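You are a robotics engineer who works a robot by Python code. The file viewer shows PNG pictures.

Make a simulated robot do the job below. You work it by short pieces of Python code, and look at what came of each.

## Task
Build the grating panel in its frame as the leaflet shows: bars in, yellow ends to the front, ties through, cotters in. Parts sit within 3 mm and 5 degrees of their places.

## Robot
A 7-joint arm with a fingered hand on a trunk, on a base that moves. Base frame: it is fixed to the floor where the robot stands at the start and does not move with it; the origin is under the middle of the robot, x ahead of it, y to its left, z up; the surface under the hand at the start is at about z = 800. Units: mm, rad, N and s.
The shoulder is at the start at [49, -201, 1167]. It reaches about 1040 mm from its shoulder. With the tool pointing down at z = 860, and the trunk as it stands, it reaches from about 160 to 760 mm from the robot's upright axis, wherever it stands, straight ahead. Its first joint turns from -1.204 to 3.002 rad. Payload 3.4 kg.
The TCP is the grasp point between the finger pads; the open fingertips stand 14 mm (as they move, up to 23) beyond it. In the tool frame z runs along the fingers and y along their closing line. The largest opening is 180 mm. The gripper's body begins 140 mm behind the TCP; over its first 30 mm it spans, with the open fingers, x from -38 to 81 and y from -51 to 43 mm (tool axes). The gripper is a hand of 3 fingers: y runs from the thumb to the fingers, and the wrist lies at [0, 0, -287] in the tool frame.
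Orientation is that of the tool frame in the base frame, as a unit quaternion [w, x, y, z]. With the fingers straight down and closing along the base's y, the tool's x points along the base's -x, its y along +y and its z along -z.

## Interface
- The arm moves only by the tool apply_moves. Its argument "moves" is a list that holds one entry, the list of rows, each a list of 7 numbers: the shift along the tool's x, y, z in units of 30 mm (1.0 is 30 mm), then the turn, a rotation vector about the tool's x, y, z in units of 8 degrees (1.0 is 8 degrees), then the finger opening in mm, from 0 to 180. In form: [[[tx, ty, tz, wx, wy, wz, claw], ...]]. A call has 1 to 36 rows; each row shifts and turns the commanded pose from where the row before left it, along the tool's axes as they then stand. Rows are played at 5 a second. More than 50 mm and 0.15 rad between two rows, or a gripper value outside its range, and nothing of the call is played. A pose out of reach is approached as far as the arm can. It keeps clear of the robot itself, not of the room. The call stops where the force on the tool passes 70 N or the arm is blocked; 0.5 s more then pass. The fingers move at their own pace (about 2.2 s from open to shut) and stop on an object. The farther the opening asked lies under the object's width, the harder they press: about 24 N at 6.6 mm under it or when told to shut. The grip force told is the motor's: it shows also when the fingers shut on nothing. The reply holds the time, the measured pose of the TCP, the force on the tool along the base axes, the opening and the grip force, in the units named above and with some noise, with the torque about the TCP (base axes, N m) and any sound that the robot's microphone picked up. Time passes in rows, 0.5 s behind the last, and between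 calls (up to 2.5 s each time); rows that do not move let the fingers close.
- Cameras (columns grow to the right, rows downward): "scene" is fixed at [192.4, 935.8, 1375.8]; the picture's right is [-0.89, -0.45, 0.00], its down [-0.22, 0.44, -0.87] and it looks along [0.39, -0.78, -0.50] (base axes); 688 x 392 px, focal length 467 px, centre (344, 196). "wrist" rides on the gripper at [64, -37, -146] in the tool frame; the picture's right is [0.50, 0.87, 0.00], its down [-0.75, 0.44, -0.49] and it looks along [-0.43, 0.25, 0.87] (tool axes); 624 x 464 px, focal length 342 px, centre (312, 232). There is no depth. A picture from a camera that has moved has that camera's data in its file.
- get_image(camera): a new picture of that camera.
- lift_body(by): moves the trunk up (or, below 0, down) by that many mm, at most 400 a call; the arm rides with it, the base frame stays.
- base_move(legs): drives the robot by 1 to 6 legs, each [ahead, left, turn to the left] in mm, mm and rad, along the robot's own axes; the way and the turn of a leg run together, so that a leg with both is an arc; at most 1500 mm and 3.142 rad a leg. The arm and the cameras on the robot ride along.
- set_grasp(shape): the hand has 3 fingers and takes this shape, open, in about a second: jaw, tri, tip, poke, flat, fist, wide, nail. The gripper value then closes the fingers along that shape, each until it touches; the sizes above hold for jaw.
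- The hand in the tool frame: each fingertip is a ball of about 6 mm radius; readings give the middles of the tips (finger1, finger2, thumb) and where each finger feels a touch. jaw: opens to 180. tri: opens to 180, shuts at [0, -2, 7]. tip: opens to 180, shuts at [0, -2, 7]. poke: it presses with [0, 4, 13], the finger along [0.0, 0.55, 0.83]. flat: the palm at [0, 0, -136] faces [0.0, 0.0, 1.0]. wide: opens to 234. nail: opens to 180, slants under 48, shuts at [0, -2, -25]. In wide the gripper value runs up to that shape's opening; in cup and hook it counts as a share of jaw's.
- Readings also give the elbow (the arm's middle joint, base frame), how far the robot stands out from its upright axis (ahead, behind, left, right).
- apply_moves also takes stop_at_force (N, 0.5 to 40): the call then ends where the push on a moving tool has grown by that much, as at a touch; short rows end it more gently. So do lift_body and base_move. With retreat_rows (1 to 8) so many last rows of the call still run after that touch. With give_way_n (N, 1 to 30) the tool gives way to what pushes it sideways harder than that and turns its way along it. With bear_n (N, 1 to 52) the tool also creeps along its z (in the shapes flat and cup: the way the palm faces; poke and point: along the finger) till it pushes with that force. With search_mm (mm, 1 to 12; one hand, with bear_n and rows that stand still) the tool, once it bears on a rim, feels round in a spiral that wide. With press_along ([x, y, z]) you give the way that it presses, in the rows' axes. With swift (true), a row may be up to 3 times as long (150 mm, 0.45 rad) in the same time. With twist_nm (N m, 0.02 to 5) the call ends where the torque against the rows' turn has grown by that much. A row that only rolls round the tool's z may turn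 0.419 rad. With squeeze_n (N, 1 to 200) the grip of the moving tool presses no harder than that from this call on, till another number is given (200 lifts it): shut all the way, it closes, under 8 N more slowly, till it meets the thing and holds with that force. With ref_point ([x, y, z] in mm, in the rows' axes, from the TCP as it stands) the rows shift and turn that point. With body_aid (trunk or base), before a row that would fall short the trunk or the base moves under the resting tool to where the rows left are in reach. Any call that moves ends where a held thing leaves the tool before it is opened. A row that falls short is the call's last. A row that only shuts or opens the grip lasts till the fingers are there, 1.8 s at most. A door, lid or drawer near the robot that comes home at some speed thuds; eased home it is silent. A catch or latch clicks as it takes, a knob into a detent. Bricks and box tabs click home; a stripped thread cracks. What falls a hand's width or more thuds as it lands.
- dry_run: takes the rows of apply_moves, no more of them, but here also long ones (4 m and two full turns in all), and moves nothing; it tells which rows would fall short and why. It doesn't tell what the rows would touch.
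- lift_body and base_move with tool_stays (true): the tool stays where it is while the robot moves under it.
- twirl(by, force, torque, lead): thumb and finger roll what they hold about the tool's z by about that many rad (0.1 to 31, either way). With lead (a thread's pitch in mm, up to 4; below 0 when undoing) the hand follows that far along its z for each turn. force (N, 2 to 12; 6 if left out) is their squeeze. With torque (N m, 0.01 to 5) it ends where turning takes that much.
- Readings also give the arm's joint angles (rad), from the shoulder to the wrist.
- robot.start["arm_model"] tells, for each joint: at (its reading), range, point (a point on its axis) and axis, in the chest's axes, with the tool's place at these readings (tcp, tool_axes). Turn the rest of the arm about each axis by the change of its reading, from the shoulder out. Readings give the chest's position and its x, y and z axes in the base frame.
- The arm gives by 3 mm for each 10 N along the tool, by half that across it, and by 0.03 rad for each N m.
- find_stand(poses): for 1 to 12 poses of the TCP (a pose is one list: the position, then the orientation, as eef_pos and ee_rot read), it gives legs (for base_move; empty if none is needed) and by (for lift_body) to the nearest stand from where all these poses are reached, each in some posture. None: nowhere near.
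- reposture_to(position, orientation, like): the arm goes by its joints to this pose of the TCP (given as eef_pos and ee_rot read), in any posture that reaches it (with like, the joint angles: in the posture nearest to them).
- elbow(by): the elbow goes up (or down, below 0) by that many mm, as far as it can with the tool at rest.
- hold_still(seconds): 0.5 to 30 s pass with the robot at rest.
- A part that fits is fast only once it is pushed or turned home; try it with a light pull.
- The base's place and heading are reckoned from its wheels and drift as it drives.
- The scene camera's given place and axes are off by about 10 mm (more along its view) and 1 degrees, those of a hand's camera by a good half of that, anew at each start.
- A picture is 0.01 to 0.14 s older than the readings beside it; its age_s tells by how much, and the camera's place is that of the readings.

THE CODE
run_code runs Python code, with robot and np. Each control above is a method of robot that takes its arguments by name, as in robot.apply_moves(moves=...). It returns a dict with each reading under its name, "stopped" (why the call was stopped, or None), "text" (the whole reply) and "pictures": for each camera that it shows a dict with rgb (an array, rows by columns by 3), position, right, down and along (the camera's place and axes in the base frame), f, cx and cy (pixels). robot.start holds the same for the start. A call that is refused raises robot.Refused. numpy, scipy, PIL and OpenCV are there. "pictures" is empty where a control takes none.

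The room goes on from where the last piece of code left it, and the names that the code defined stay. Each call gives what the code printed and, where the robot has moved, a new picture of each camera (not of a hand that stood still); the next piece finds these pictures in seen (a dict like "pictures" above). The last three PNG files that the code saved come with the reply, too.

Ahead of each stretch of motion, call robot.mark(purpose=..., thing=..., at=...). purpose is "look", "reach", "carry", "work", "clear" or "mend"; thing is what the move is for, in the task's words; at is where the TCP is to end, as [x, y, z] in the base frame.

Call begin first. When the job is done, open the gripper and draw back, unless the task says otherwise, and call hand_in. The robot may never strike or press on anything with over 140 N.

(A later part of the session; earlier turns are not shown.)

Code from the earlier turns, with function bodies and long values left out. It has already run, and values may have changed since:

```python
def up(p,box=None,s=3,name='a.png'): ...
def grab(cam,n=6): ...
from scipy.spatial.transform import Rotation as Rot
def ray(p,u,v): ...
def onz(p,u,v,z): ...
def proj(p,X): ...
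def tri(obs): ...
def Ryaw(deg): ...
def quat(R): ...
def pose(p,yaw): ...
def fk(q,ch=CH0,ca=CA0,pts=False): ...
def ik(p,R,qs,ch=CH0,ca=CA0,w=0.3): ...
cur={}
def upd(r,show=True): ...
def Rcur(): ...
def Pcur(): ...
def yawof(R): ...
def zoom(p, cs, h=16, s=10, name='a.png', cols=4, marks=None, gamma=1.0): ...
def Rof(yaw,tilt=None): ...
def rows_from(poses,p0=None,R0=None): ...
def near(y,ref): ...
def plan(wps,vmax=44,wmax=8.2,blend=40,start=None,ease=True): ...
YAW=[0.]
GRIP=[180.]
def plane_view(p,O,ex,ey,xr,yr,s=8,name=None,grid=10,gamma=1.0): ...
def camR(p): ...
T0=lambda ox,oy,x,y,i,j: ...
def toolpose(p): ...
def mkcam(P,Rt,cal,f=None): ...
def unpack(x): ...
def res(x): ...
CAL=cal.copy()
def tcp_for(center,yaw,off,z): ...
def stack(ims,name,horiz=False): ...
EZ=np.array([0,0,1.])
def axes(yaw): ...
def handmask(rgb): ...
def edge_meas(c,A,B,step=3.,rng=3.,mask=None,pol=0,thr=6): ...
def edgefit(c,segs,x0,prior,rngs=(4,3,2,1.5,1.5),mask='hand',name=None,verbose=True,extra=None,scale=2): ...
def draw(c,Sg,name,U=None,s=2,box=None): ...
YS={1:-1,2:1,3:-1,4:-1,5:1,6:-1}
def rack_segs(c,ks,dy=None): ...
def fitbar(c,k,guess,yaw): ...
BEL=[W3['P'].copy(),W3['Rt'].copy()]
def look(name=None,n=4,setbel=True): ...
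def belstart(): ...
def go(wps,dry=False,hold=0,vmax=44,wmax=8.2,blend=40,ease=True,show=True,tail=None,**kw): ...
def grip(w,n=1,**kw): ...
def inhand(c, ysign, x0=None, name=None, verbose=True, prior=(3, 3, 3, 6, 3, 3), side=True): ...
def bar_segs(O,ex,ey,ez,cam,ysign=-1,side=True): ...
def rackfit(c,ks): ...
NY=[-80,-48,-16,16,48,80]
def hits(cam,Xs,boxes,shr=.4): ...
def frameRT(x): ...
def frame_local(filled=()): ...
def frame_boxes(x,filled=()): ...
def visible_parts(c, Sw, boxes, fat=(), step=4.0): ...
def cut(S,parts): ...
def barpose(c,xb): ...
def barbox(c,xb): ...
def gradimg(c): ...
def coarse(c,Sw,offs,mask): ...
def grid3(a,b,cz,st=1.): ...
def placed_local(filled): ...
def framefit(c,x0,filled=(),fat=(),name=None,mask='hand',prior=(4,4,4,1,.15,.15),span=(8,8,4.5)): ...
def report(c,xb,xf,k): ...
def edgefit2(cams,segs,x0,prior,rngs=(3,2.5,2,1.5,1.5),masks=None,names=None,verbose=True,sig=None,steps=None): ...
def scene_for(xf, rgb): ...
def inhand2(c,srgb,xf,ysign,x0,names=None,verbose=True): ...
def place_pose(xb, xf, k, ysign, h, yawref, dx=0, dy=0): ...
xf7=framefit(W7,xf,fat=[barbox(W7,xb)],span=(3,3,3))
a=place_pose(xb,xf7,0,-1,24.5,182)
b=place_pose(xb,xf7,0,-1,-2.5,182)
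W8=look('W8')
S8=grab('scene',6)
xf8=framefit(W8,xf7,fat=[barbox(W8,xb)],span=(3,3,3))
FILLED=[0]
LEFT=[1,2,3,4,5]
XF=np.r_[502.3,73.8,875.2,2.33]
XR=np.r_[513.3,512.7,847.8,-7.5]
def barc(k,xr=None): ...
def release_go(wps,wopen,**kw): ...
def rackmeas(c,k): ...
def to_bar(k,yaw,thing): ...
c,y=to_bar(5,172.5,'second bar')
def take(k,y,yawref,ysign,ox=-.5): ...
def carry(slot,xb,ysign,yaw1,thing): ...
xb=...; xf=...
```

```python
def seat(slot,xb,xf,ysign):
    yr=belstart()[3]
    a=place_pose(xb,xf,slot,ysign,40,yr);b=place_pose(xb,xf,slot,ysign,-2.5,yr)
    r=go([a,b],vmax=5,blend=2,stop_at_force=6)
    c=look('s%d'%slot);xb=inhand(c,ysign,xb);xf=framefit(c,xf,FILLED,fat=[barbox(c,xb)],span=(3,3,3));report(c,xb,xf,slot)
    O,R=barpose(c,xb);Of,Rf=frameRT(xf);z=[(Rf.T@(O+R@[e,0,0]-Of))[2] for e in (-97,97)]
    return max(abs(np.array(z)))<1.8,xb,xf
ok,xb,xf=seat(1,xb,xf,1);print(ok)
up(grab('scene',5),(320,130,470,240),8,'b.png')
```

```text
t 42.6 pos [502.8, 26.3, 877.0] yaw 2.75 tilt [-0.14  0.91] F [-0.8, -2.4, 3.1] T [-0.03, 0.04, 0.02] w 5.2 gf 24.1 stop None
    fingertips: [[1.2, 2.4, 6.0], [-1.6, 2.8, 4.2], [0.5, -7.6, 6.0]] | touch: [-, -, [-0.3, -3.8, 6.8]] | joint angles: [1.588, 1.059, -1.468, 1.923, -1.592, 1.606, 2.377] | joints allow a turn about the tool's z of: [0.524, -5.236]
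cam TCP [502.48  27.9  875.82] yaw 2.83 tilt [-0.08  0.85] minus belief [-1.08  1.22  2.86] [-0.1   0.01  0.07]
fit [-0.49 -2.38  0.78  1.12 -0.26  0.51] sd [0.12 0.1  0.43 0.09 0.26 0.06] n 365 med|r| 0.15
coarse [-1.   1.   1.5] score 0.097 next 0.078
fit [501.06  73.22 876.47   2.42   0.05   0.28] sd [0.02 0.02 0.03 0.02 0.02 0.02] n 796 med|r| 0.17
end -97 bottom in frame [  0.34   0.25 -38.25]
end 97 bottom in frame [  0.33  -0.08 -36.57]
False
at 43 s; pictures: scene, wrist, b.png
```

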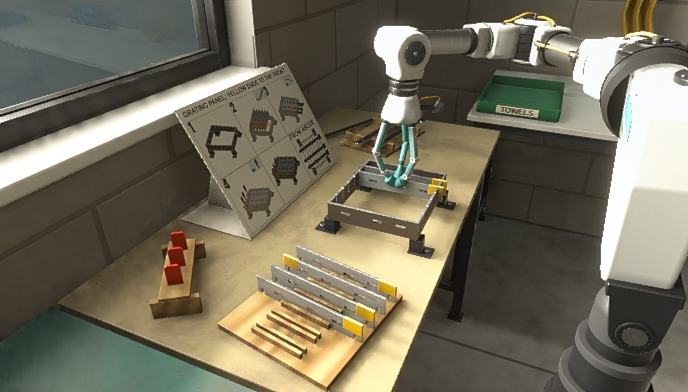

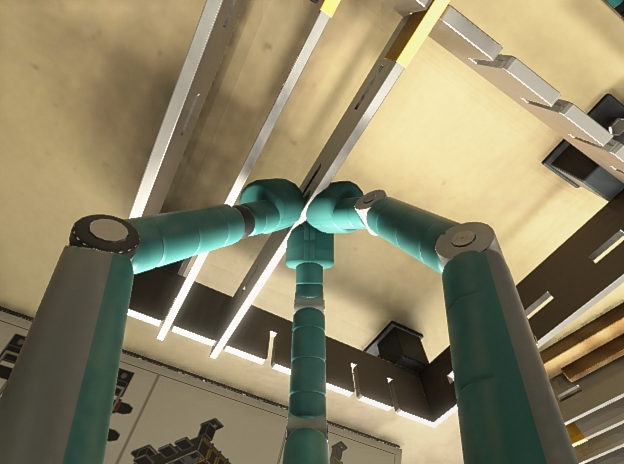

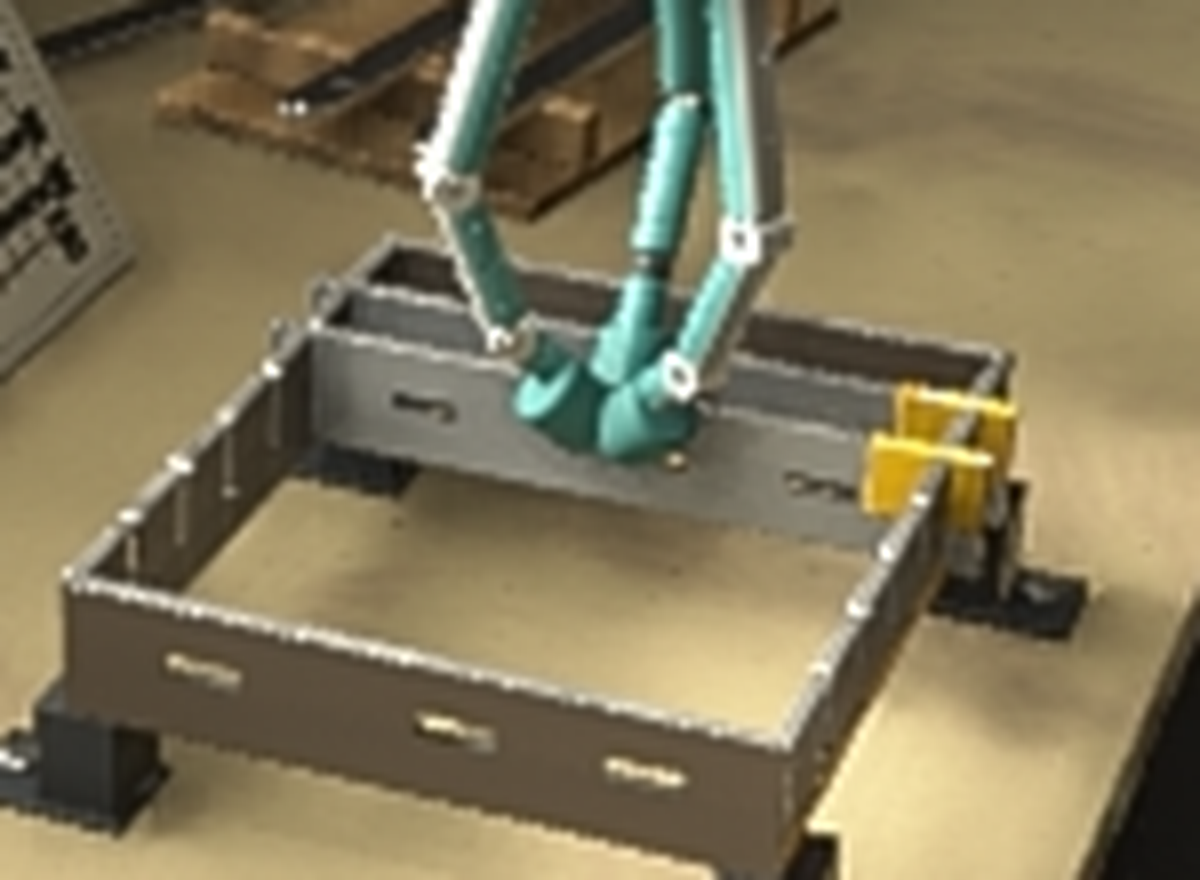

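```python
FILLED.append(1)
t=tcp_for(barc(2),-7.5,(0,-3),890);p=BEL[0].copy()
r=go([((p[0],p[1],925),2.8,22),((t[0],t[1]-60,925),-7.5,24),(t,-7.5,24),((t[0],t[1],849),-7.5,24)],dry=True)
if 'every row' in r['text']:
    c,y=to_bar(2,-7.5,'third bar')
```

```text
12 rows
every row is in reach
fingertips at the last pose, as now bent (base frame): [[494.0, 373.0, 840.0], [498.0, 373.0, 841.0], [495.0, 363.0, 840.0]]
t 47.6 pos [495.1, 371.7, 887.6] yaw -7.34 tilt [0. 0.] F [-1.1, -0.6, 0.3] T [0.0, -0.04, -0.03] w 23.3 gf 0.0 stop None
    fingertips: [[14.5, 8.3, 7.3], [-15.2, 9.5, 7.2], [0.4, -18.2, 7.0]] | joint angles: [2.033, 0.122, -2.004, 1.599, -1.194, 1.203, 3.018] | joints allow a turn about the tool's z of: [0.0, -5.934]
cam TCP [494.45 371.13 888.04] yaw -7.38 tilt [ 0.05 -0.05] minus belief [-0.13  0.6  -1.96] [-0.05 -0.05  0.12]
coarse [ 0.   2.  -1.5] 0.111 0.107
fit [512.73 514.34 847.1   -7.39] sd [0.08 0.02 0.06 0.01] n 690 med|r| 0.15
fit [494.15 369.11 847.1   -7.37] sd [0.28 0.04 0.02 0.02] n 242 med|r| 0.18
at 48 s; pictures: scene, wrist, a.png
```

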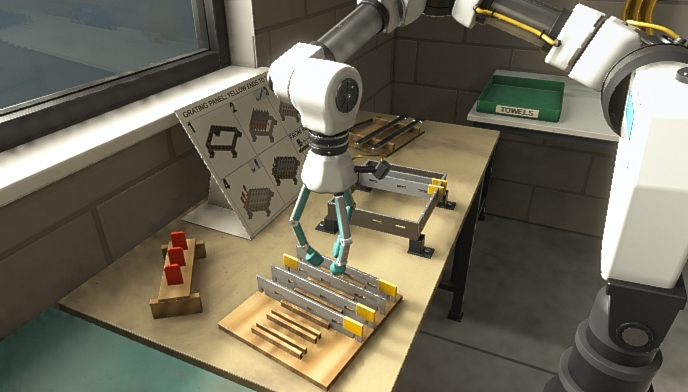

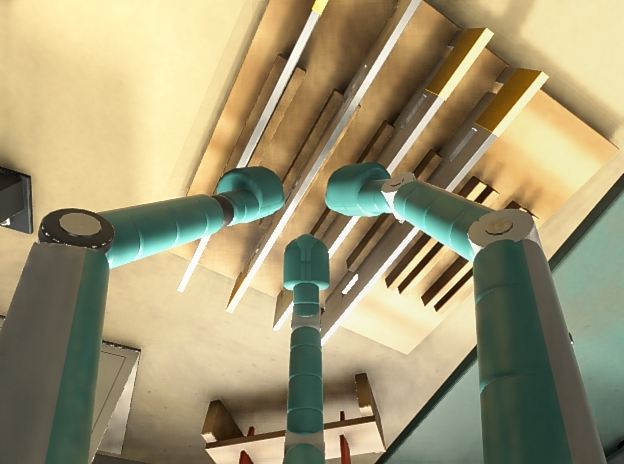

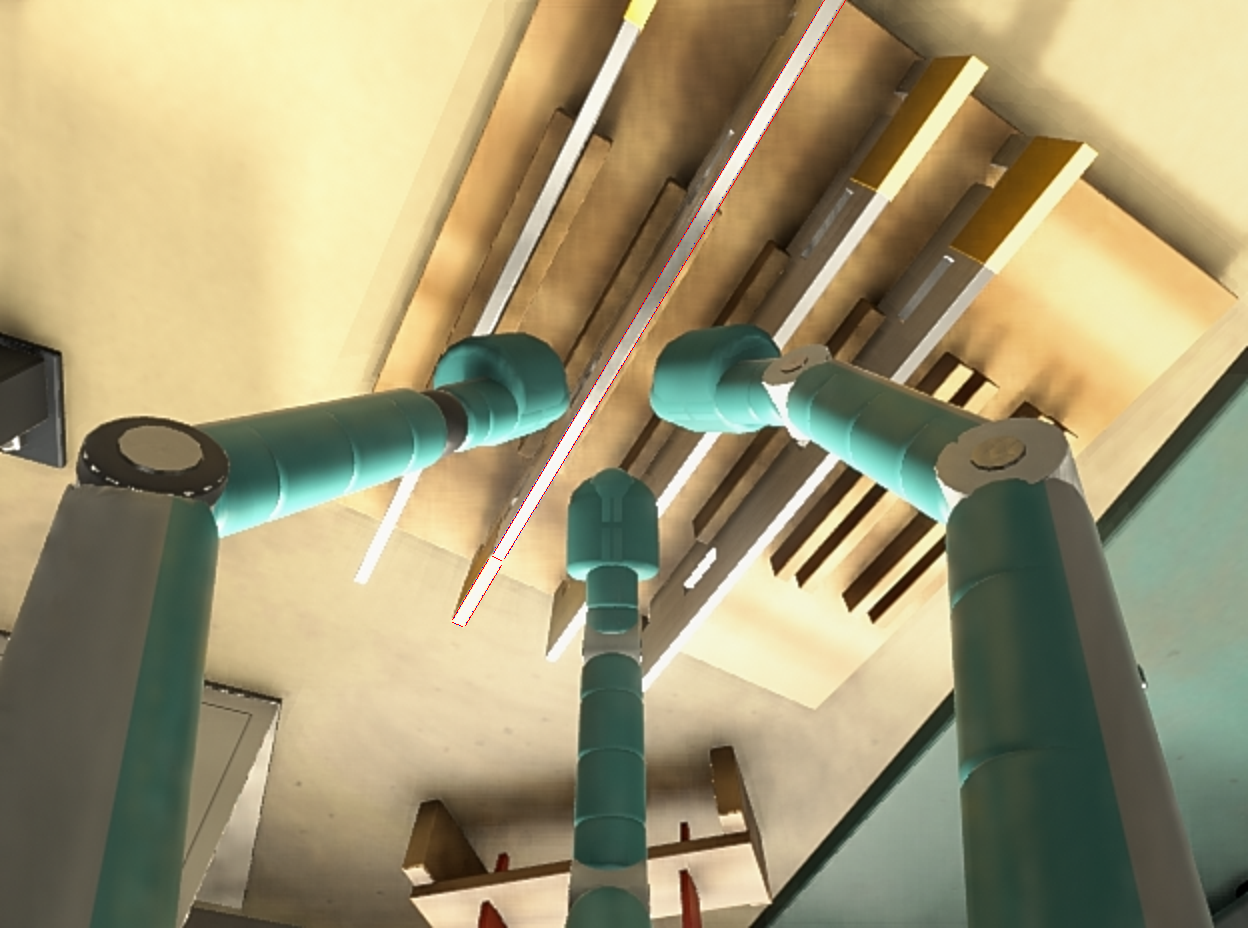

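```python
def take(k,y,yawref,ysign,ox=-.2,w=22,**kw):
    yaw=near(y[3],yawref) if abs(near(y[3],yawref)-yawref)<45 else near(y[3]+180,yawref)
    t=tcp_for(y[:3],yaw,(ox,-2.5),y[2]+1.2)
    if kw:
        r=go([((t[0],t[1],t[2]+22),yaw,w),(t,yaw,w)],blend=8,vmax=16,**kw)
        if r['stopped']: return None,None
        grip(0,2)
    else: r=go([((t[0],t[1],t[2]+22),yaw,w),(t,yaw,w)],blend=8,vmax=16,tail=[[0,0,0,0,0,0,w],[0,0,0,0,0,0,0],[0,0,0,0,0,0,0]])
    c=look('g%d'%k,setbel=False);xb=inhand(c,ysign,[0,-2,0,0,0,0]);LEFT.remove(k)
    return c,xb
def seat(slot,xb,xf,ysign):
    yr=belstart()[3]
    a=place_pose(xb,xf,slot,ysign,40,yr);b=place_pose(xb,xf,slot,ysign,-2,yr)
    r=go([a,b],vmax=5,blend=2,stop_at_force=6)
    c=look('s%d'%slot);xb=inhand(c,ysign,xb);xf=framefit(c,xf,FILLED,fat=[barbox(c,xb)],span=(3,3,3));report(c,xb,xf,slot)
    O,R=barpose(c,xb);Of,Rf=frameRT(xf);z=[(Rf.T@(O+R@[e,0,0]-Of))[2] for e in (-97,97)]
    return max(z)<1.8,xb,xf
c,xb=take(2,y,-7.5,-1,w=18,stop_at_force=5)
if c is not None and 2<cur['gripper_width']<6 and abs(xb[0])<3:
    c,xb,xf=carry(2,xb,-1,182.35,'third bar')
```

```text
t 50.2 pos [495.9, 372.3, 847.7] yaw -7.34 tilt [-0.11  0.01] F [-0.3, -0.2, 0.0] T [-0.03, -0.03, 0.0] w 17.2 gf 0.1 stop None
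    fingertips: [[14.8, 8.1, 7.4], [-13.0, 7.9, 8.1], [0.3, -16.3, 8.1]] | joint angles: [2.03, 0.087, -2.086, 1.599, -1.189, 1.11, 3.019] | joints allow a turn about the tool's z of: [0.0, -5.934]
t 51.6 pos [495.8, 371.7, 847.3] yaw -7.34 tilt [-0.11  0.01] F [-0.6, -0.4, 0.2] T [-0.01, 0.04, -0.04] w 4.2 gf 24.3 stop None
    mean force: [-0.03, -0.05, 0.08] | fingertips: [[2.0, 3.6, 5.4], [-2.4, 3.7, 5.1], [0.2, -7.2, 5.7]] | touch: [[0.5, 2.8, 6.7], [-2.2, 1.7, 7.2], [-0.4, -3.2, 5.5]] | joint angles: [2.028, 0.087, -2.087, 1.597, -1.19, 1.108, 3.019] | joints allow a turn about the tool's z of: [0.0, -5.934]
cam TCP [496.82 372.04 847.13] yaw -7.31 tilt [0.01 0.04] minus belief [ 2.55  0.42 -1.17] [ 0.04 -0.01  0.06]
fit [ 1.5  -0.96  3.54  1.51 -2.8   0.71] sd [0.21 0.14 0.61 0.14 0.4  0.1 ] n 320 med|r| 0.22
t 58.0 pos [503.0, 55.1, 925.0] yaw -178.05 tilt [-0.11 -0.  ] F [-0.4, 0.2, -2.5] T [0.02, 0.01, -0.02] w 4.4 gf 24.1 stop None
    fingertips: [[1.7, 2.2, 6.3], [-1.8, 2.5, 4.7], [-0.1, -7.9, 6.1]] | touch: [[1.2, 0.3, 6.8], [-1.9, -0.4, 6.3], [0.0, -4.9, 6.7]] | joint angles: [1.963, 0.972, -1.808, 1.923, -1.417, 1.522, -0.684] | joints allow a turn about the tool's z of: [3.665, -2.269]
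cam TCP [502.02  56.77 925.96] yaw -177.97 tilt [-0.09  0.2 ] minus belief [ 0.53 -0.02  0.96] [ 0.2   0.09 -0.32]
fit [-0.4  -3.14  1.78 -2.14 -1.98  1.16] sd [0.26 0.12 0.52 0.16 0.39 0.08] n 264 med|r| 0.15
coarse [0.  0.  1.5] score 0.104 next 0.087
fit [501.53  73.63 876.94   2.47  -0.02  -0.14] sd [0.03 0.07 0.03 0.02 0.05 0.03] n 658 med|r| 0.13
fit [-0.58 -3.28  1.22 -2.15 -1.54  1.07 -2.27 -3.67] sd [0.22 0.08 0.36 0.15 0.21 0.05 0.48 0.37] [(263, 0.12), (56, 0.26)]
end -97 bottom in frame [-1.73  3.82 14.78]
end 97 bottom in frame [-1.89 -1.4   8.9 ]
at 58 s; pictures: scene, wrist, a.png, b.png
```

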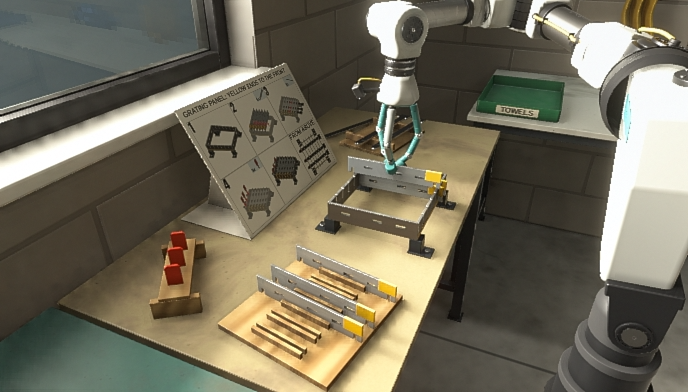

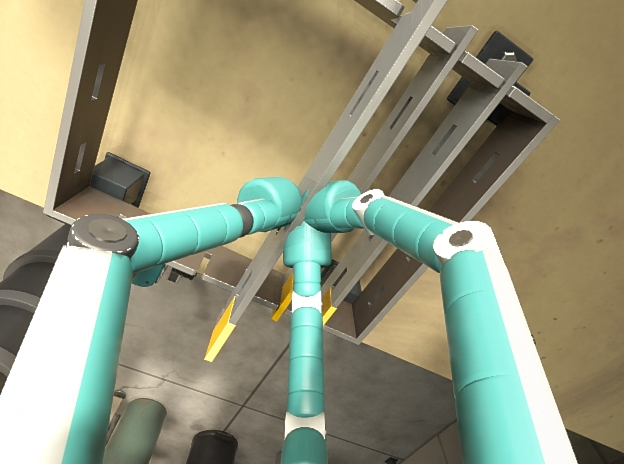

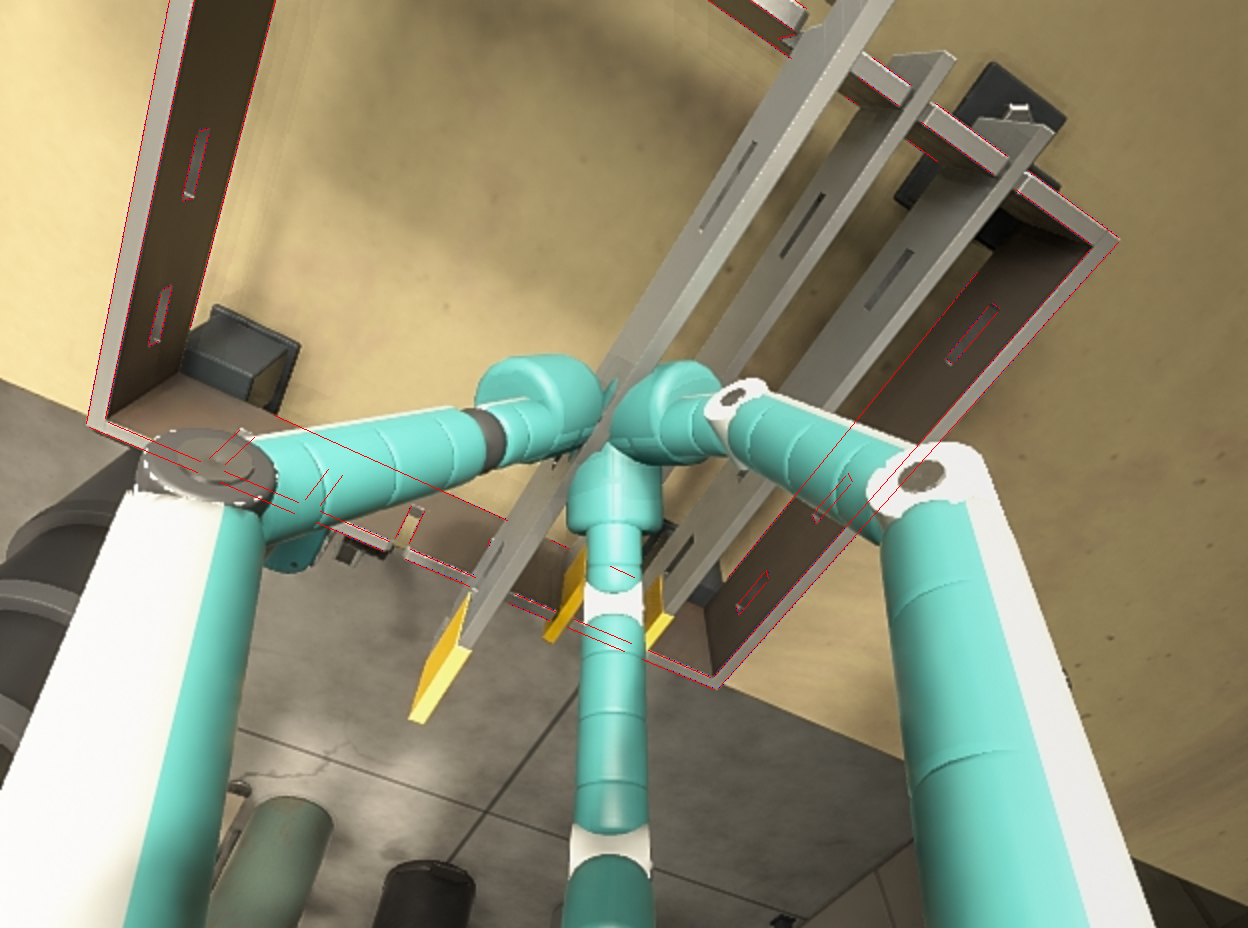

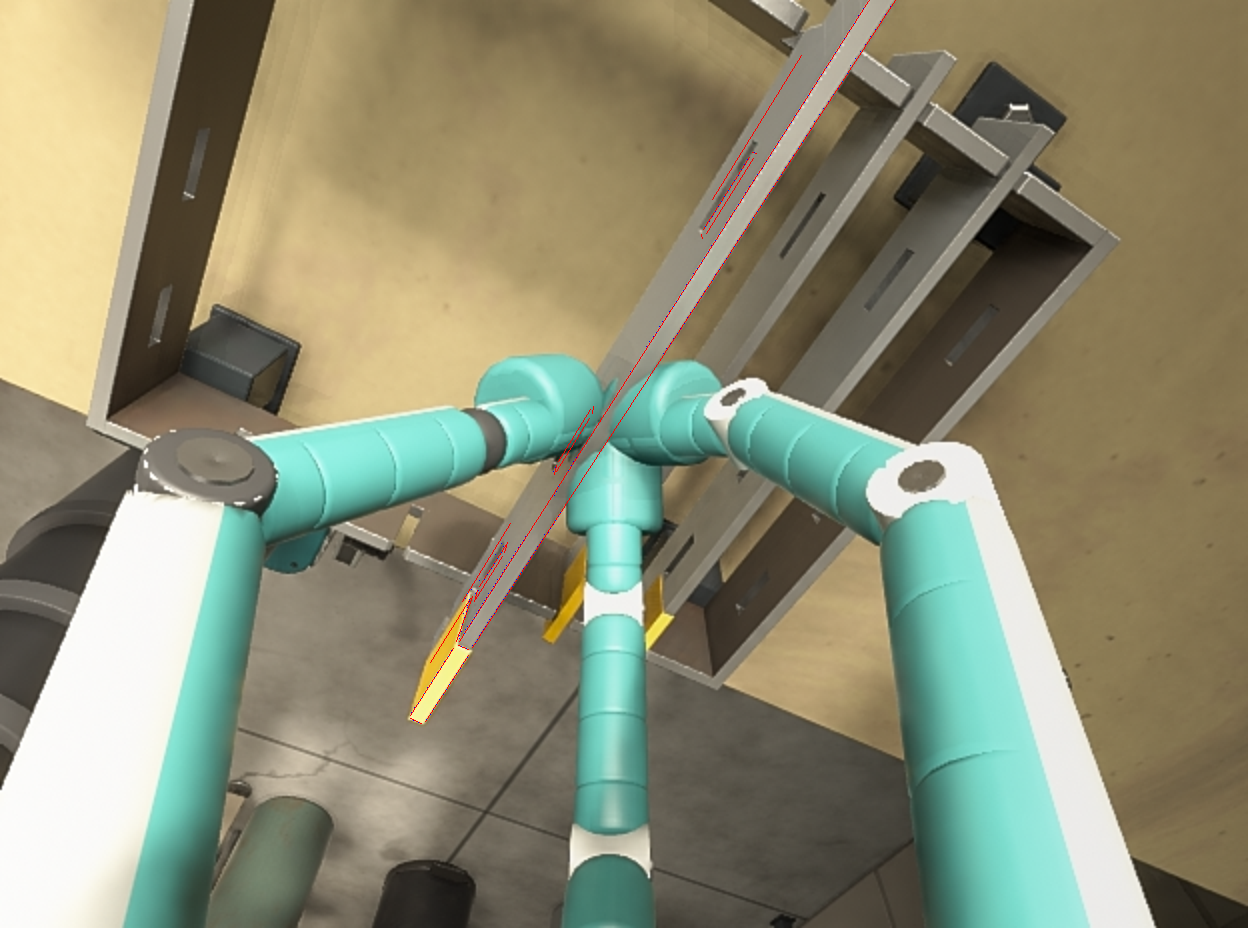

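```python
_inhand1=inhand
def inliers(c,Sg,mask):
    n=0
    for A,B in Sg:
        e=edge_meas(c,A,B,rng=1.5,mask=mask)
        if e is not None:
            rr=((proj(c,A+e[0][:,None]*(B-A))-e[1])*e[2]).sum(1);n+=np.exp(-.5*(rr/.4)**2).sum()
    return n
def inhand(c,ysign,x0=None,name=None):
    ct=mkcam(np.zeros(3),np.eye(3),CAL);ct['rgb']=c['rgb'];m=handmask(c['rgb']);best=[]
    x0=np.array([0,-2,0,0,0,0.] if x0 is None else x0[:6],float)
    def f(x):
        R=Rot.from_rotvec(np.radians(x[3:6])).as_matrix()
        return bar_segs(x[:3],R[:,0],R[:,1],-R[:,2],ct['position'],ysign)
    for roll in (-2,1,3.5,6):
        for st in (x0,np.array([0,-2.5,0,0,0,0.])):
            s=st.copy();s[3]=roll
            x=edgefit(ct,f,s,(3,3,3,6,3,3),rngs=(5,3,2,1.5,1.5),mask=m,verbose=False);best.append((inliers(ct,np.array(f(x)),m),x))
    best.sort(key=lambda t:-t[0]);x=best[0][1];print('inhand',x,[round(b[0]) for b in best])
    if name: draw(ct,np.array(f(x)),name)
    return x
S=grab('scene',5);xb=inhand(c,-1,xb);xb=inhand2(c,S['rgb'],xf,-1,xb,names=[('b.png',2,None),None]);report(c,xb,xf,2)
```

```text
inhand [ 1.   -3.58 -0.26  1.32 -1.37  1.08] [294, 294, 294, 294, 294, 226, 225, 224]
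fit [ 1.01 -3.59 -0.28  1.32 -1.37  1.08 -0.55 -2.74] sd [0.14 0.07 0.3  0.08 0.17 0.04 0.43 0.32] [(336, 0.11), (55, 0.16)]
end -97 bottom in frame [ 0.01  6.23 16.03]
end 97 bottom in frame [-0.13  1.13 10.62]
at 58 s; pictures: b.png
```

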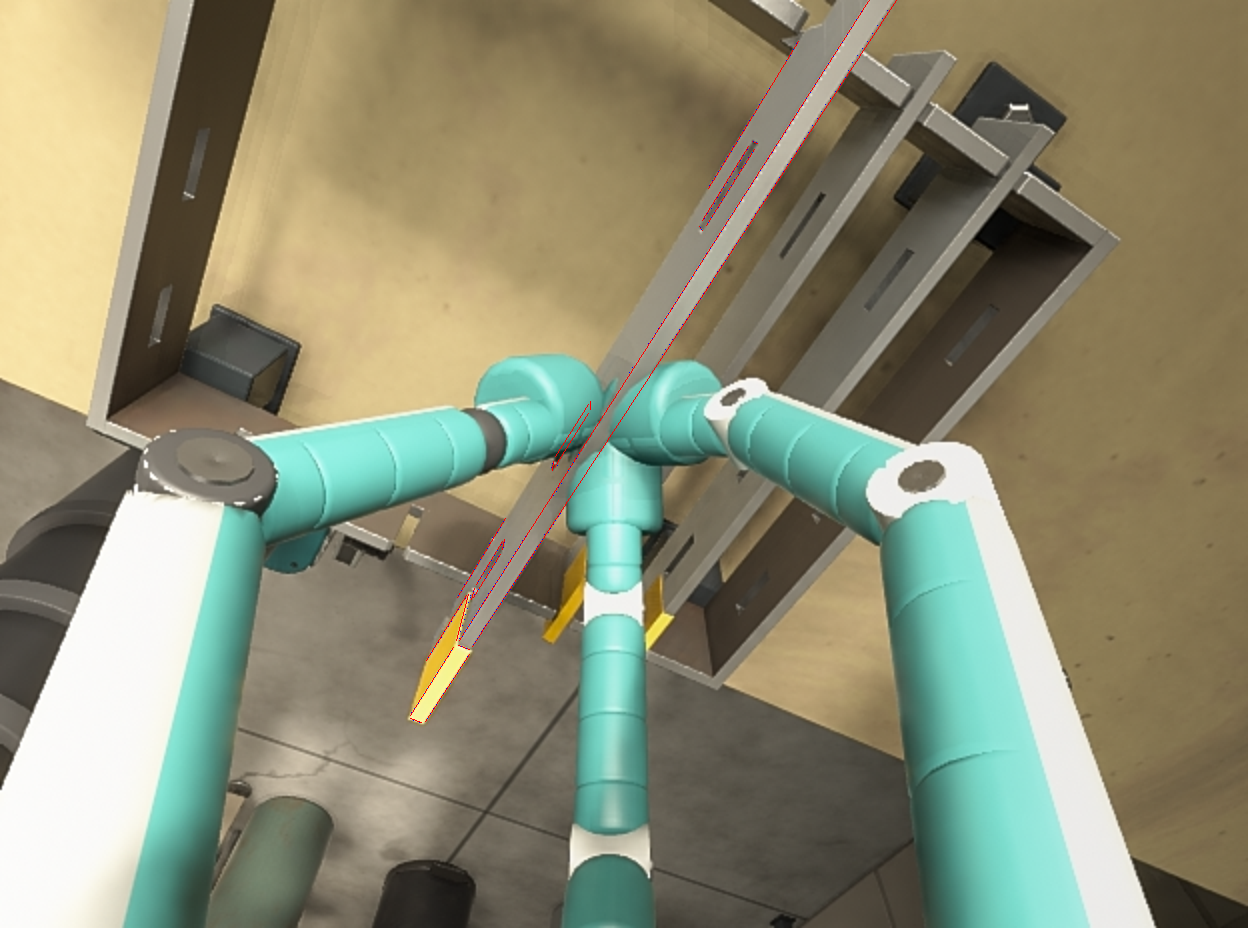

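```python
def engage(slot,xb,xf,ysign):
    yr=belstart()[3]
    a=place_pose(xb,xf,slot,ysign,41,yr);b=place_pose(xb,xf,slot,ysign,27,yr)
    r=go([a,b],vmax=6,blend=2,stop_at_force=4)
    c=look('e%d'%slot);S=grab('scene',5);xb=inhand(c,ysign,xb);xf=framefit(c,xf,FILLED,fat=[barbox(c,xb)],span=(3,3,3));xb=inhand2(c,S['rgb'],xf,ysign,xb);report(c,xb,xf,slot)
    return r,xb,xf
def seat(slot,xb,xf,ysign,h=40):
    yr=belstart()[3]
    a=place_pose(xb,xf,slot,ysign,h,yr);b=place_pose(xb,xf,slot,ysign,-2,yr)
    r=go([a,b],vmax=5,blend=1.5,stop_at_force=6)
    c=look('s%d'%slot);xb=inhand(c,ysign,xb);xf=framefit(c,xf,FILLED,fat=[barbox(c,xb)],span=(3,3,3));report(c,xb,xf,slot)
    O,R=barpose(c,xb);Of,Rf=frameRT(xf);z=[(Rf.T@(O+R@[e,0,0]-Of))[2] for e in (-97,97)]
    return max(z)<1.8,xb,xf
r,xb,xf=engage(2,xb,xf,-1)
if not r['stopped']:
    ok,xb,xf=seat(2,xb,xf,-1,25.5);print(ok)
up(grab('scene',5),(320,130,470,240),8,'b.png')
```

```text
t 59.8 pos [500.5, 53.3, 902.6] yaw -176.54 tilt [ 1.53 -1.22] F [-0.8, 0.3, -2.5] T [-0.01, -0.03, 0.0] w 4.3 gf 23.9 stop None
    fingertips: [[1.1, 3.0, 6.2], [-3.0, 2.2, 4.1], [-0.6, -9.0, 6.2]] | touch: [[0.8, -0.4, 7.5], [-1.6, -0.5, 5.7], [0.1, -6.1, 5.6]] | joint angles: [1.936, 0.977, -1.822, 1.958, -1.487, 1.491, -0.677] | joints allow a turn about the tool's z of: [3.665, -2.269]
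cam TCP [501.54  53.14 901.85] yaw -176.47 tilt [ 1.62 -1.13] minus belief [ 0.16 -0.87 -1.88] [ 0.13 -0.05 -0.03]
inhand [ 0.94 -4.05 -0.12  1.55 -1.97  1.75] [285, 285, 285, 282, 221, 96, 95, 80]
coarse [ 1.   0.  -1.5] score 0.102 next 0.069
fit [501.86  73.51 875.9    2.42  -0.07  -0.2 ] sd [0.03 0.05 0.02 0.02 0.04 0.03] n 722 med|r| 0.13
fit [ 0.9  -4.08 -0.28  1.52 -1.85  1.72 -0.93 -2.05] sd [0.14 0.07 0.31 0.08 0.18 0.04 0.51 0.32] [(329, 0.11), (55, 0.15)]
end -97 bottom in frame [-0.57  1.03 -9.03]
end 97 bottom in frame [ -0.59  -1.08 -10.67]
t 62.0 pos [502.3, 52.7, 874.3] yaw -175.73 tilt [ 1.78 -1.65] F [0.7, -0.4, -2.2] T [-0.06, 0.0, 0.02] w 4.4 gf 24.1 stop None
    fingertips: [[1.2, 1.9, 5.9], [-3.1, 1.5, 4.8], [-0.6, -9.0, 6.2]] | touch: [[1.1, -0.5, 7.5], [-1.6, -1.2, 7.1], [0.1, -6.1, 7.1]] | joint angles: [1.887, 0.969, -1.85, 1.958, -1.541, 1.443, -0.675] | joints allow a turn about the tool's z of: [3.665, -2.269]
cam TCP [501.35  52.32 875.19] yaw -175.74 tilt [ 1.93 -1.66] minus belief [-0.6  -1.06  1.46] [-0.18  0.2   0.09]
inhand [ 0.8  -4.37 -0.26  1.76 -2.21  1.94] [290, 290, 289, 225, 89, 86, 85, 85]
coarse [-1.  0.  0.] score 0.097 next 0.074
fit [500.97  73.33 876.61   2.5   -0.    -0.26] sd [0.04 0.06 0.02 0.02 0.03 0.03] n 594 med|r| 0.16
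end -97 bottom in frame [ -0.28  -0.24 -36.19]
end 97 bottom in frame [ -0.29  -0.96 -38.36]
True
at 62 s; pictures: scene, wrist, b.png
```

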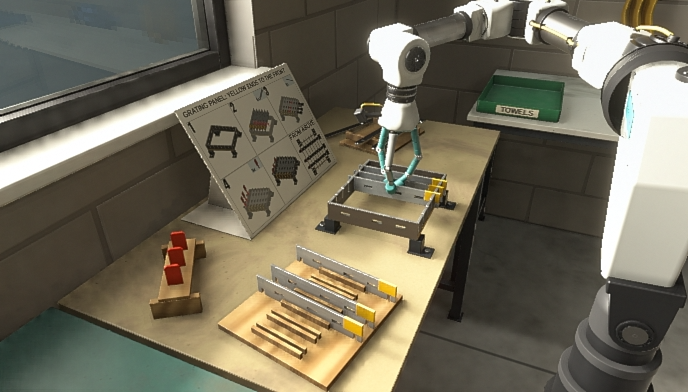

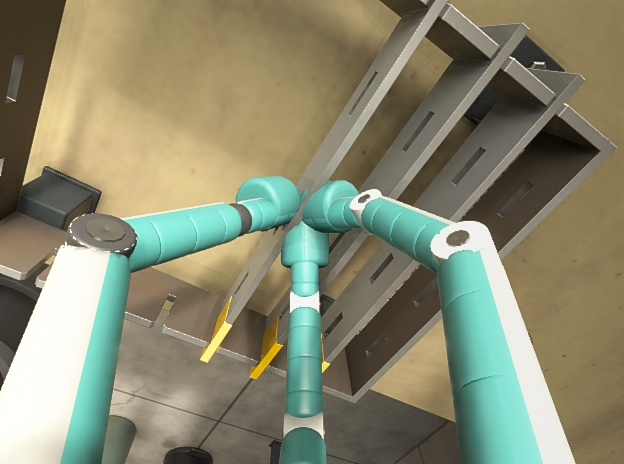

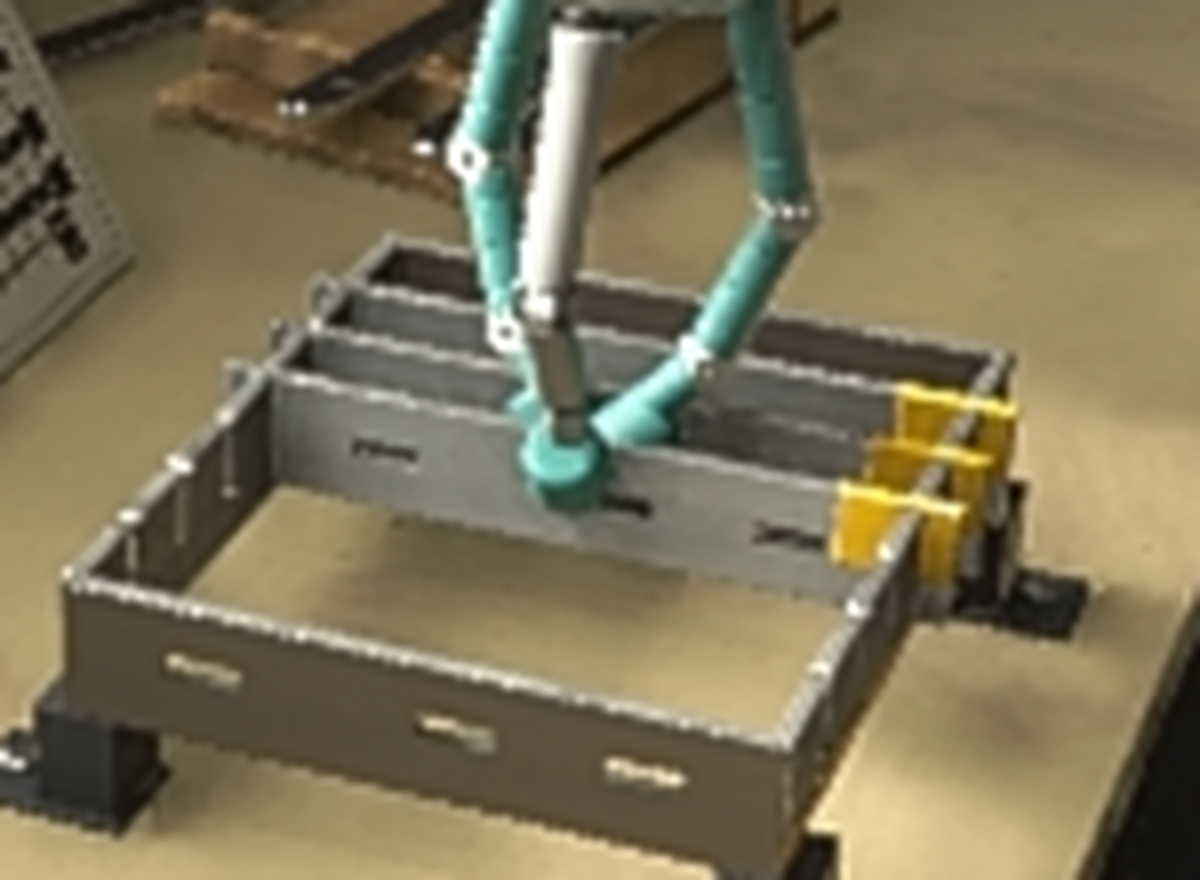

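```python
FILLED.append(2)
c,y=to_bar(4,172.5,'fourth bar')
if np.linalg.norm(y[:3]-barc(4))<5:
    c,xb=take(4,y,172.5,-1)
    if c is not None and 2<cur['gripper_width']<6 and abs(xb[0])<3:
        c,xb,xf=carry(3,xb,-1,182.35,'fourth bar')
```

```text
t 66.0 pos [502.3, 437.8, 890.5] yaw 172.78 tilt [-0.01 -0.11] F [0.2, -1.1, 0.3] T [0.01, -0.01, -0.01] w 23.0 gf 0.1 stop None
    fingertips: [[16.1, 8.5, 6.4], [-15.8, 9.2, 7.1], [-0.3, -18.5, 6.5]] | joint angles: [1.861, 0.005, -1.766, 1.407, -1.356, 1.414, -0.082] | joints allow a turn about the tool's z of: [3.142, -2.793]
cam TCP [502.71 436.96 889.08] yaw 172.79 tilt [0.1  0.01] minus belief [-0.65 -0.19 -0.92] [ 0.01 -0.1   0.29]
coarse [-1.   1.  -1.5] 0.108 0.101
fit [512.98 513.75 846.67  -7.35] sd [0.09 0.03 0.07 0.02] n 534 med|r| 0.17
fit [503.65 441.13 846.67  -7.34] sd [0.2  0.03 0.02 0.02] n 228 med|r| 0.10
t 69.6 pos [503.8, 440.3, 847.2] yaw 172.78 tilt [-0.01 -0.11] F [-1.0, -1.0, -0.7] T [-0.02, 0.03, 0.02] w 4.8 gf 23.6 stop None
    mean force: [-0.13, -0.51, 0.18] | fingertips: [[0.7, 4.5, 6.6], [-2.9, 3.7, 4.5], [-0.1, -7.0, 6.2]] | touch: [-, -, [-0.1, -4.1, 5.7]] | joint angles: [1.796, -0.016, -1.819, 1.388, -1.4, 1.353, -0.084] | joints allow a turn about the tool's z of: [3.142, -2.793]
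cam TCP [503.82 440.68 847.29] yaw 172.81 tilt [ 0.1  -0.01] minus belief [ 0.29  2.06 -0.58] [-0.01 -0.1   0.15]
inhand [ 0.52 -1.93 -1.38 -0.62 -0.82  0.34] [299, 299, 299, 299, 299, 231, 231, 230]
t 72.6 pos [501.6, 87.9, 925.4] yaw -177.82 tilt [0. 0.] F [0.2, -0.6, -2.7] T [0.02, 0.05, 0.04] w 4.6 gf 23.8 stop None
    fingertips: [[0.7, 4.5, 6.6], [-2.9, 3.7, 4.5], [-0.1, -7.0, 6.2]] | touch: [-, -, [-0.7, -3.5, 6.1]] | joint angles: [1.934, 0.897, -1.77, 1.922, -1.421, 1.527, -0.609] | joints allow a turn about the tool's z of: [3.665, -2.269]
cam TCP [501.63  88.37 925.18] yaw -177.82 tilt [ 0.07 -0.09] minus belief [0.42 0.53 0.18] [-0.09 -0.07 -0.17]
inhand [-1.   -3.14 -0.63  3.    1.83  0.85] [75, 58, 49, 48, 46, 46, 45, 39]
coarse [ 0.  -1.   1.5] score 0.104 next 0.087
fit [502.09  73.21 876.1    2.36  -0.12  -0.2 ] sd [0.03 0.05 0.05 0.02 0.04 0.03] n 627 med|r| 0.11
fit [-0.74 -3.06  0.7   0.75 -0.7   2.09 -1.54 -5.15] sd [0.22 0.1  0.43 0.16 0.2  0.05 0.56 0.41] [(190, 0.46), (54, 0.14)]
end -97 bottom in frame [-0.82  6.47 13.85]
end 97 bottom in frame [-1.   -1.2  11.01]
at 73 s; pictures: scene, wrist, a.png, b.png
```

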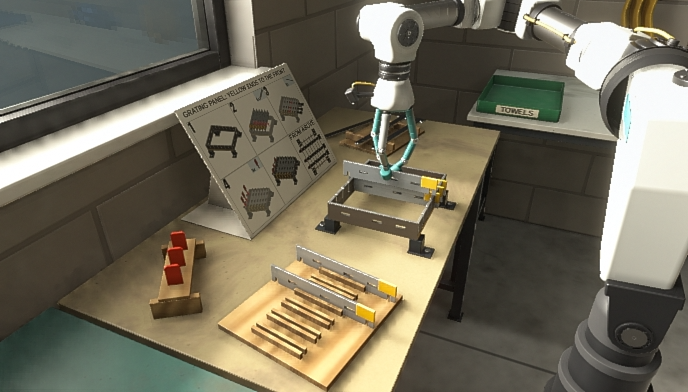

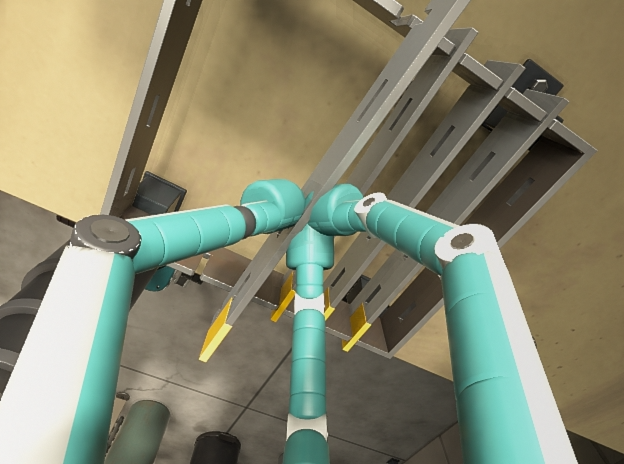

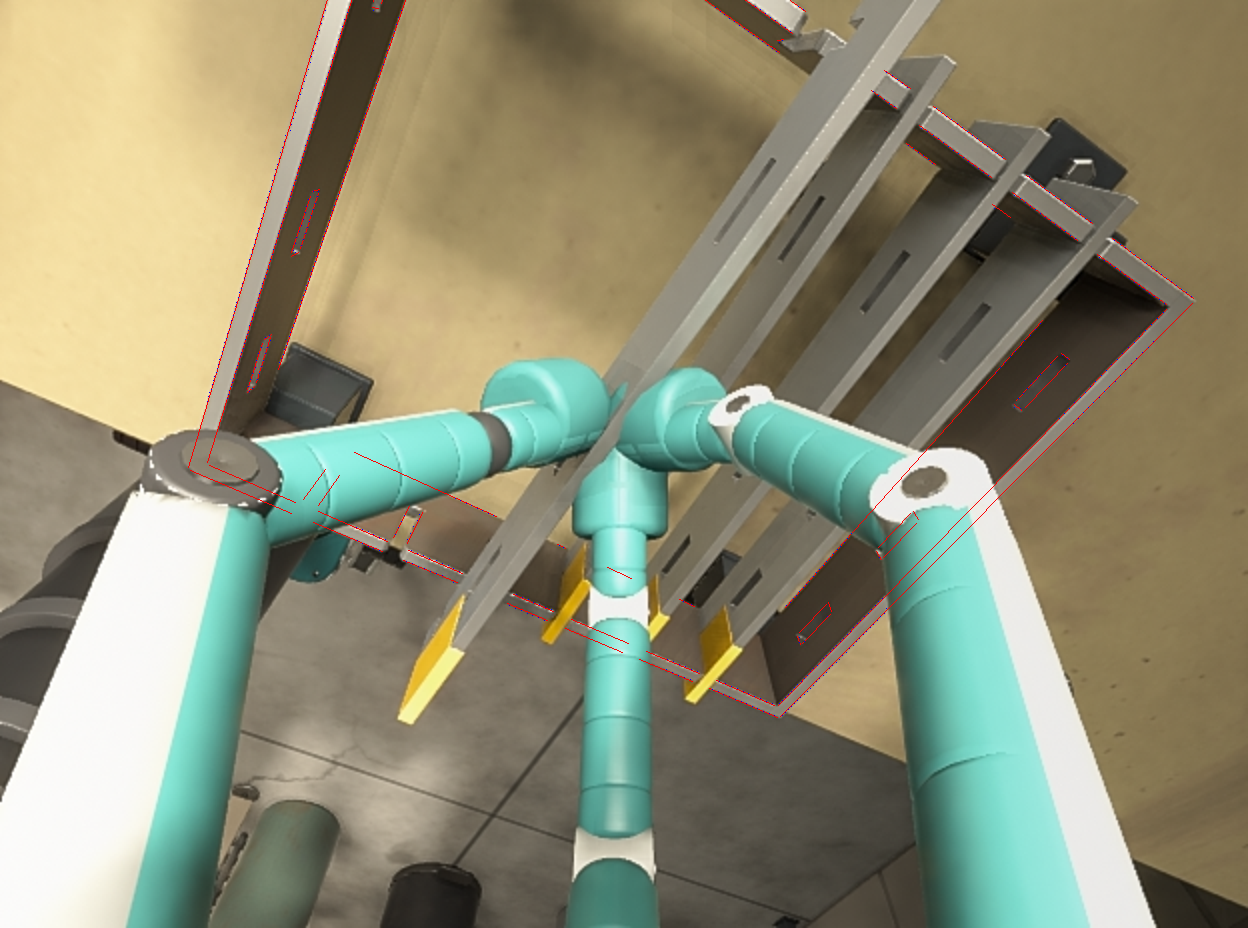

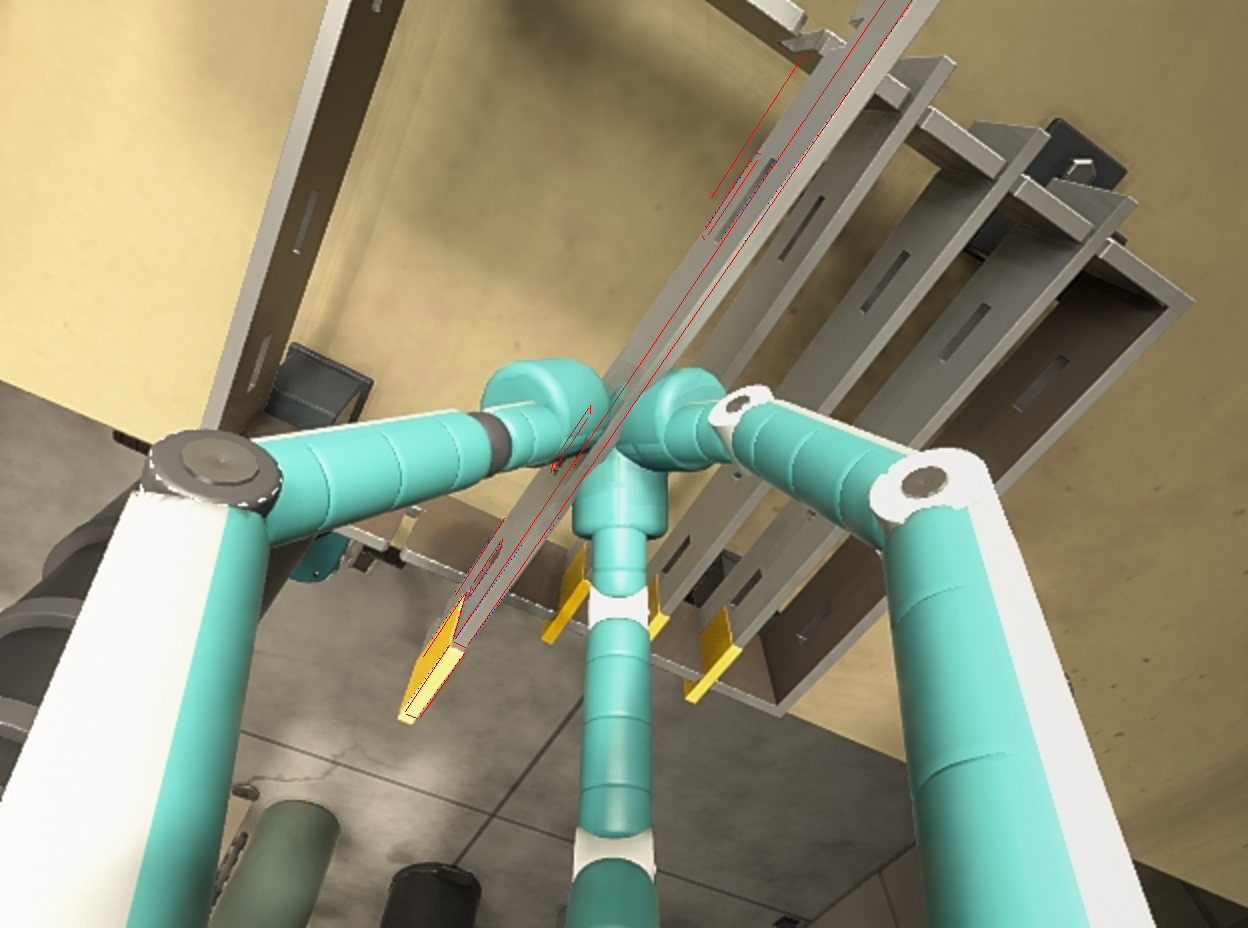

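```python
def inhand(c,ysign,x0=None,name=None):
    ct=mkcam(np.zeros(3),np.eye(3),CAL);ct['rgb']=c['rgb'];m=handmask(c['rgb']);best=[]
    x0=np.array([0,-2,0,0,0,0.] if x0 is None else x0[:6],float)
    def f(x):
        R=Rot.from_rotvec(np.radians(x[3:6])).as_matrix()
        return bar_segs(x[:3],R[:,0],R[:,1],-R[:,2],ct['position'],ysign)
    starts=[x0]+[np.array([0,-2.5,0,ro,-1,ya]) for ya in (0,1.5,3,4.5,-1.5,6,-3,7.5,-4.5) for ro in (0,3)]
    for s in starts:
        try: x=edgefit(ct,f,s,(3,3,3,6,3,3),rngs=(5,3,2,1.5,1.5),mask=m,verbose=False)
        except Exception: continue
        best.append((inliers(ct,np.array(f(x)),m),x))
        if best[-1][0]>280: break
    best.sort(key=lambda t:-t[0]);x=best[0][1];print('inhand',x,[round(b[0]) for b in best])
    if name: draw(ct,np.array(f(x)),name)
    return x
S=grab('scene',5);xb=inhand(c,-1,xb);xf=framefit(c,xf,FILLED,fat=[barbox(c,xb)],span=(2,2,1.5));xb=inhand2(c,S['rgb'],xf,-1,xb,names=[('b.png',2,None),None]);report(c,xb,xf,3)
```

```text
inhand [ 1.46 -1.99 -2.68  0.62 -1.2   3.67] [309, 89, 89, 88, 46, 41]
Traceback (most recent call last):
  File "code34", line 17, in <module>
    S=grab('scene',5);xb=inhand(c,-1,xb);xf=framefit(c,xf,FILLED,fat=[barbox(c,xb)],span=(2,2,1.5));xb=inhand2(c,S['rgb'],xf,-1,xb,names=[('b.png',2,None),None]);report(c,xb,xf,3)
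                                            ~~~~~~~~^^^^^^^^^^^^^^^^^^^^^^^^^^^^^^^^^^^^^^^^^^^^^^^
  File "code22", line 31, in framefit
    o,s1,s2=coarse(c,O+Sl@R.T,grid3(*span),m);print('coarse',o,'score %.3f next %.3f'%(s1,s2));x0[:3]+=o;O,R=frameRT(x0)
            ~~~~~~^^^^^^^^^^^^^^^^^^^^^^^^^^^
  File "code22", line 20, in coarse
    sc=np.array(sc);i=np.argmax(sc);return offs[i],sc[i],sc[np.linalg.norm(offs-offs[i],axis=1)>3.5].max()
                                                         ~~~~~~~~~~~~~~~~~~~~~~~~~~~~~~~~~~~~~~~~~~~~~~~^^
ValueError: zero-size array to reduction operation maximum which has no identity
at 73 s; pictures: none, as the robot has not moved
```

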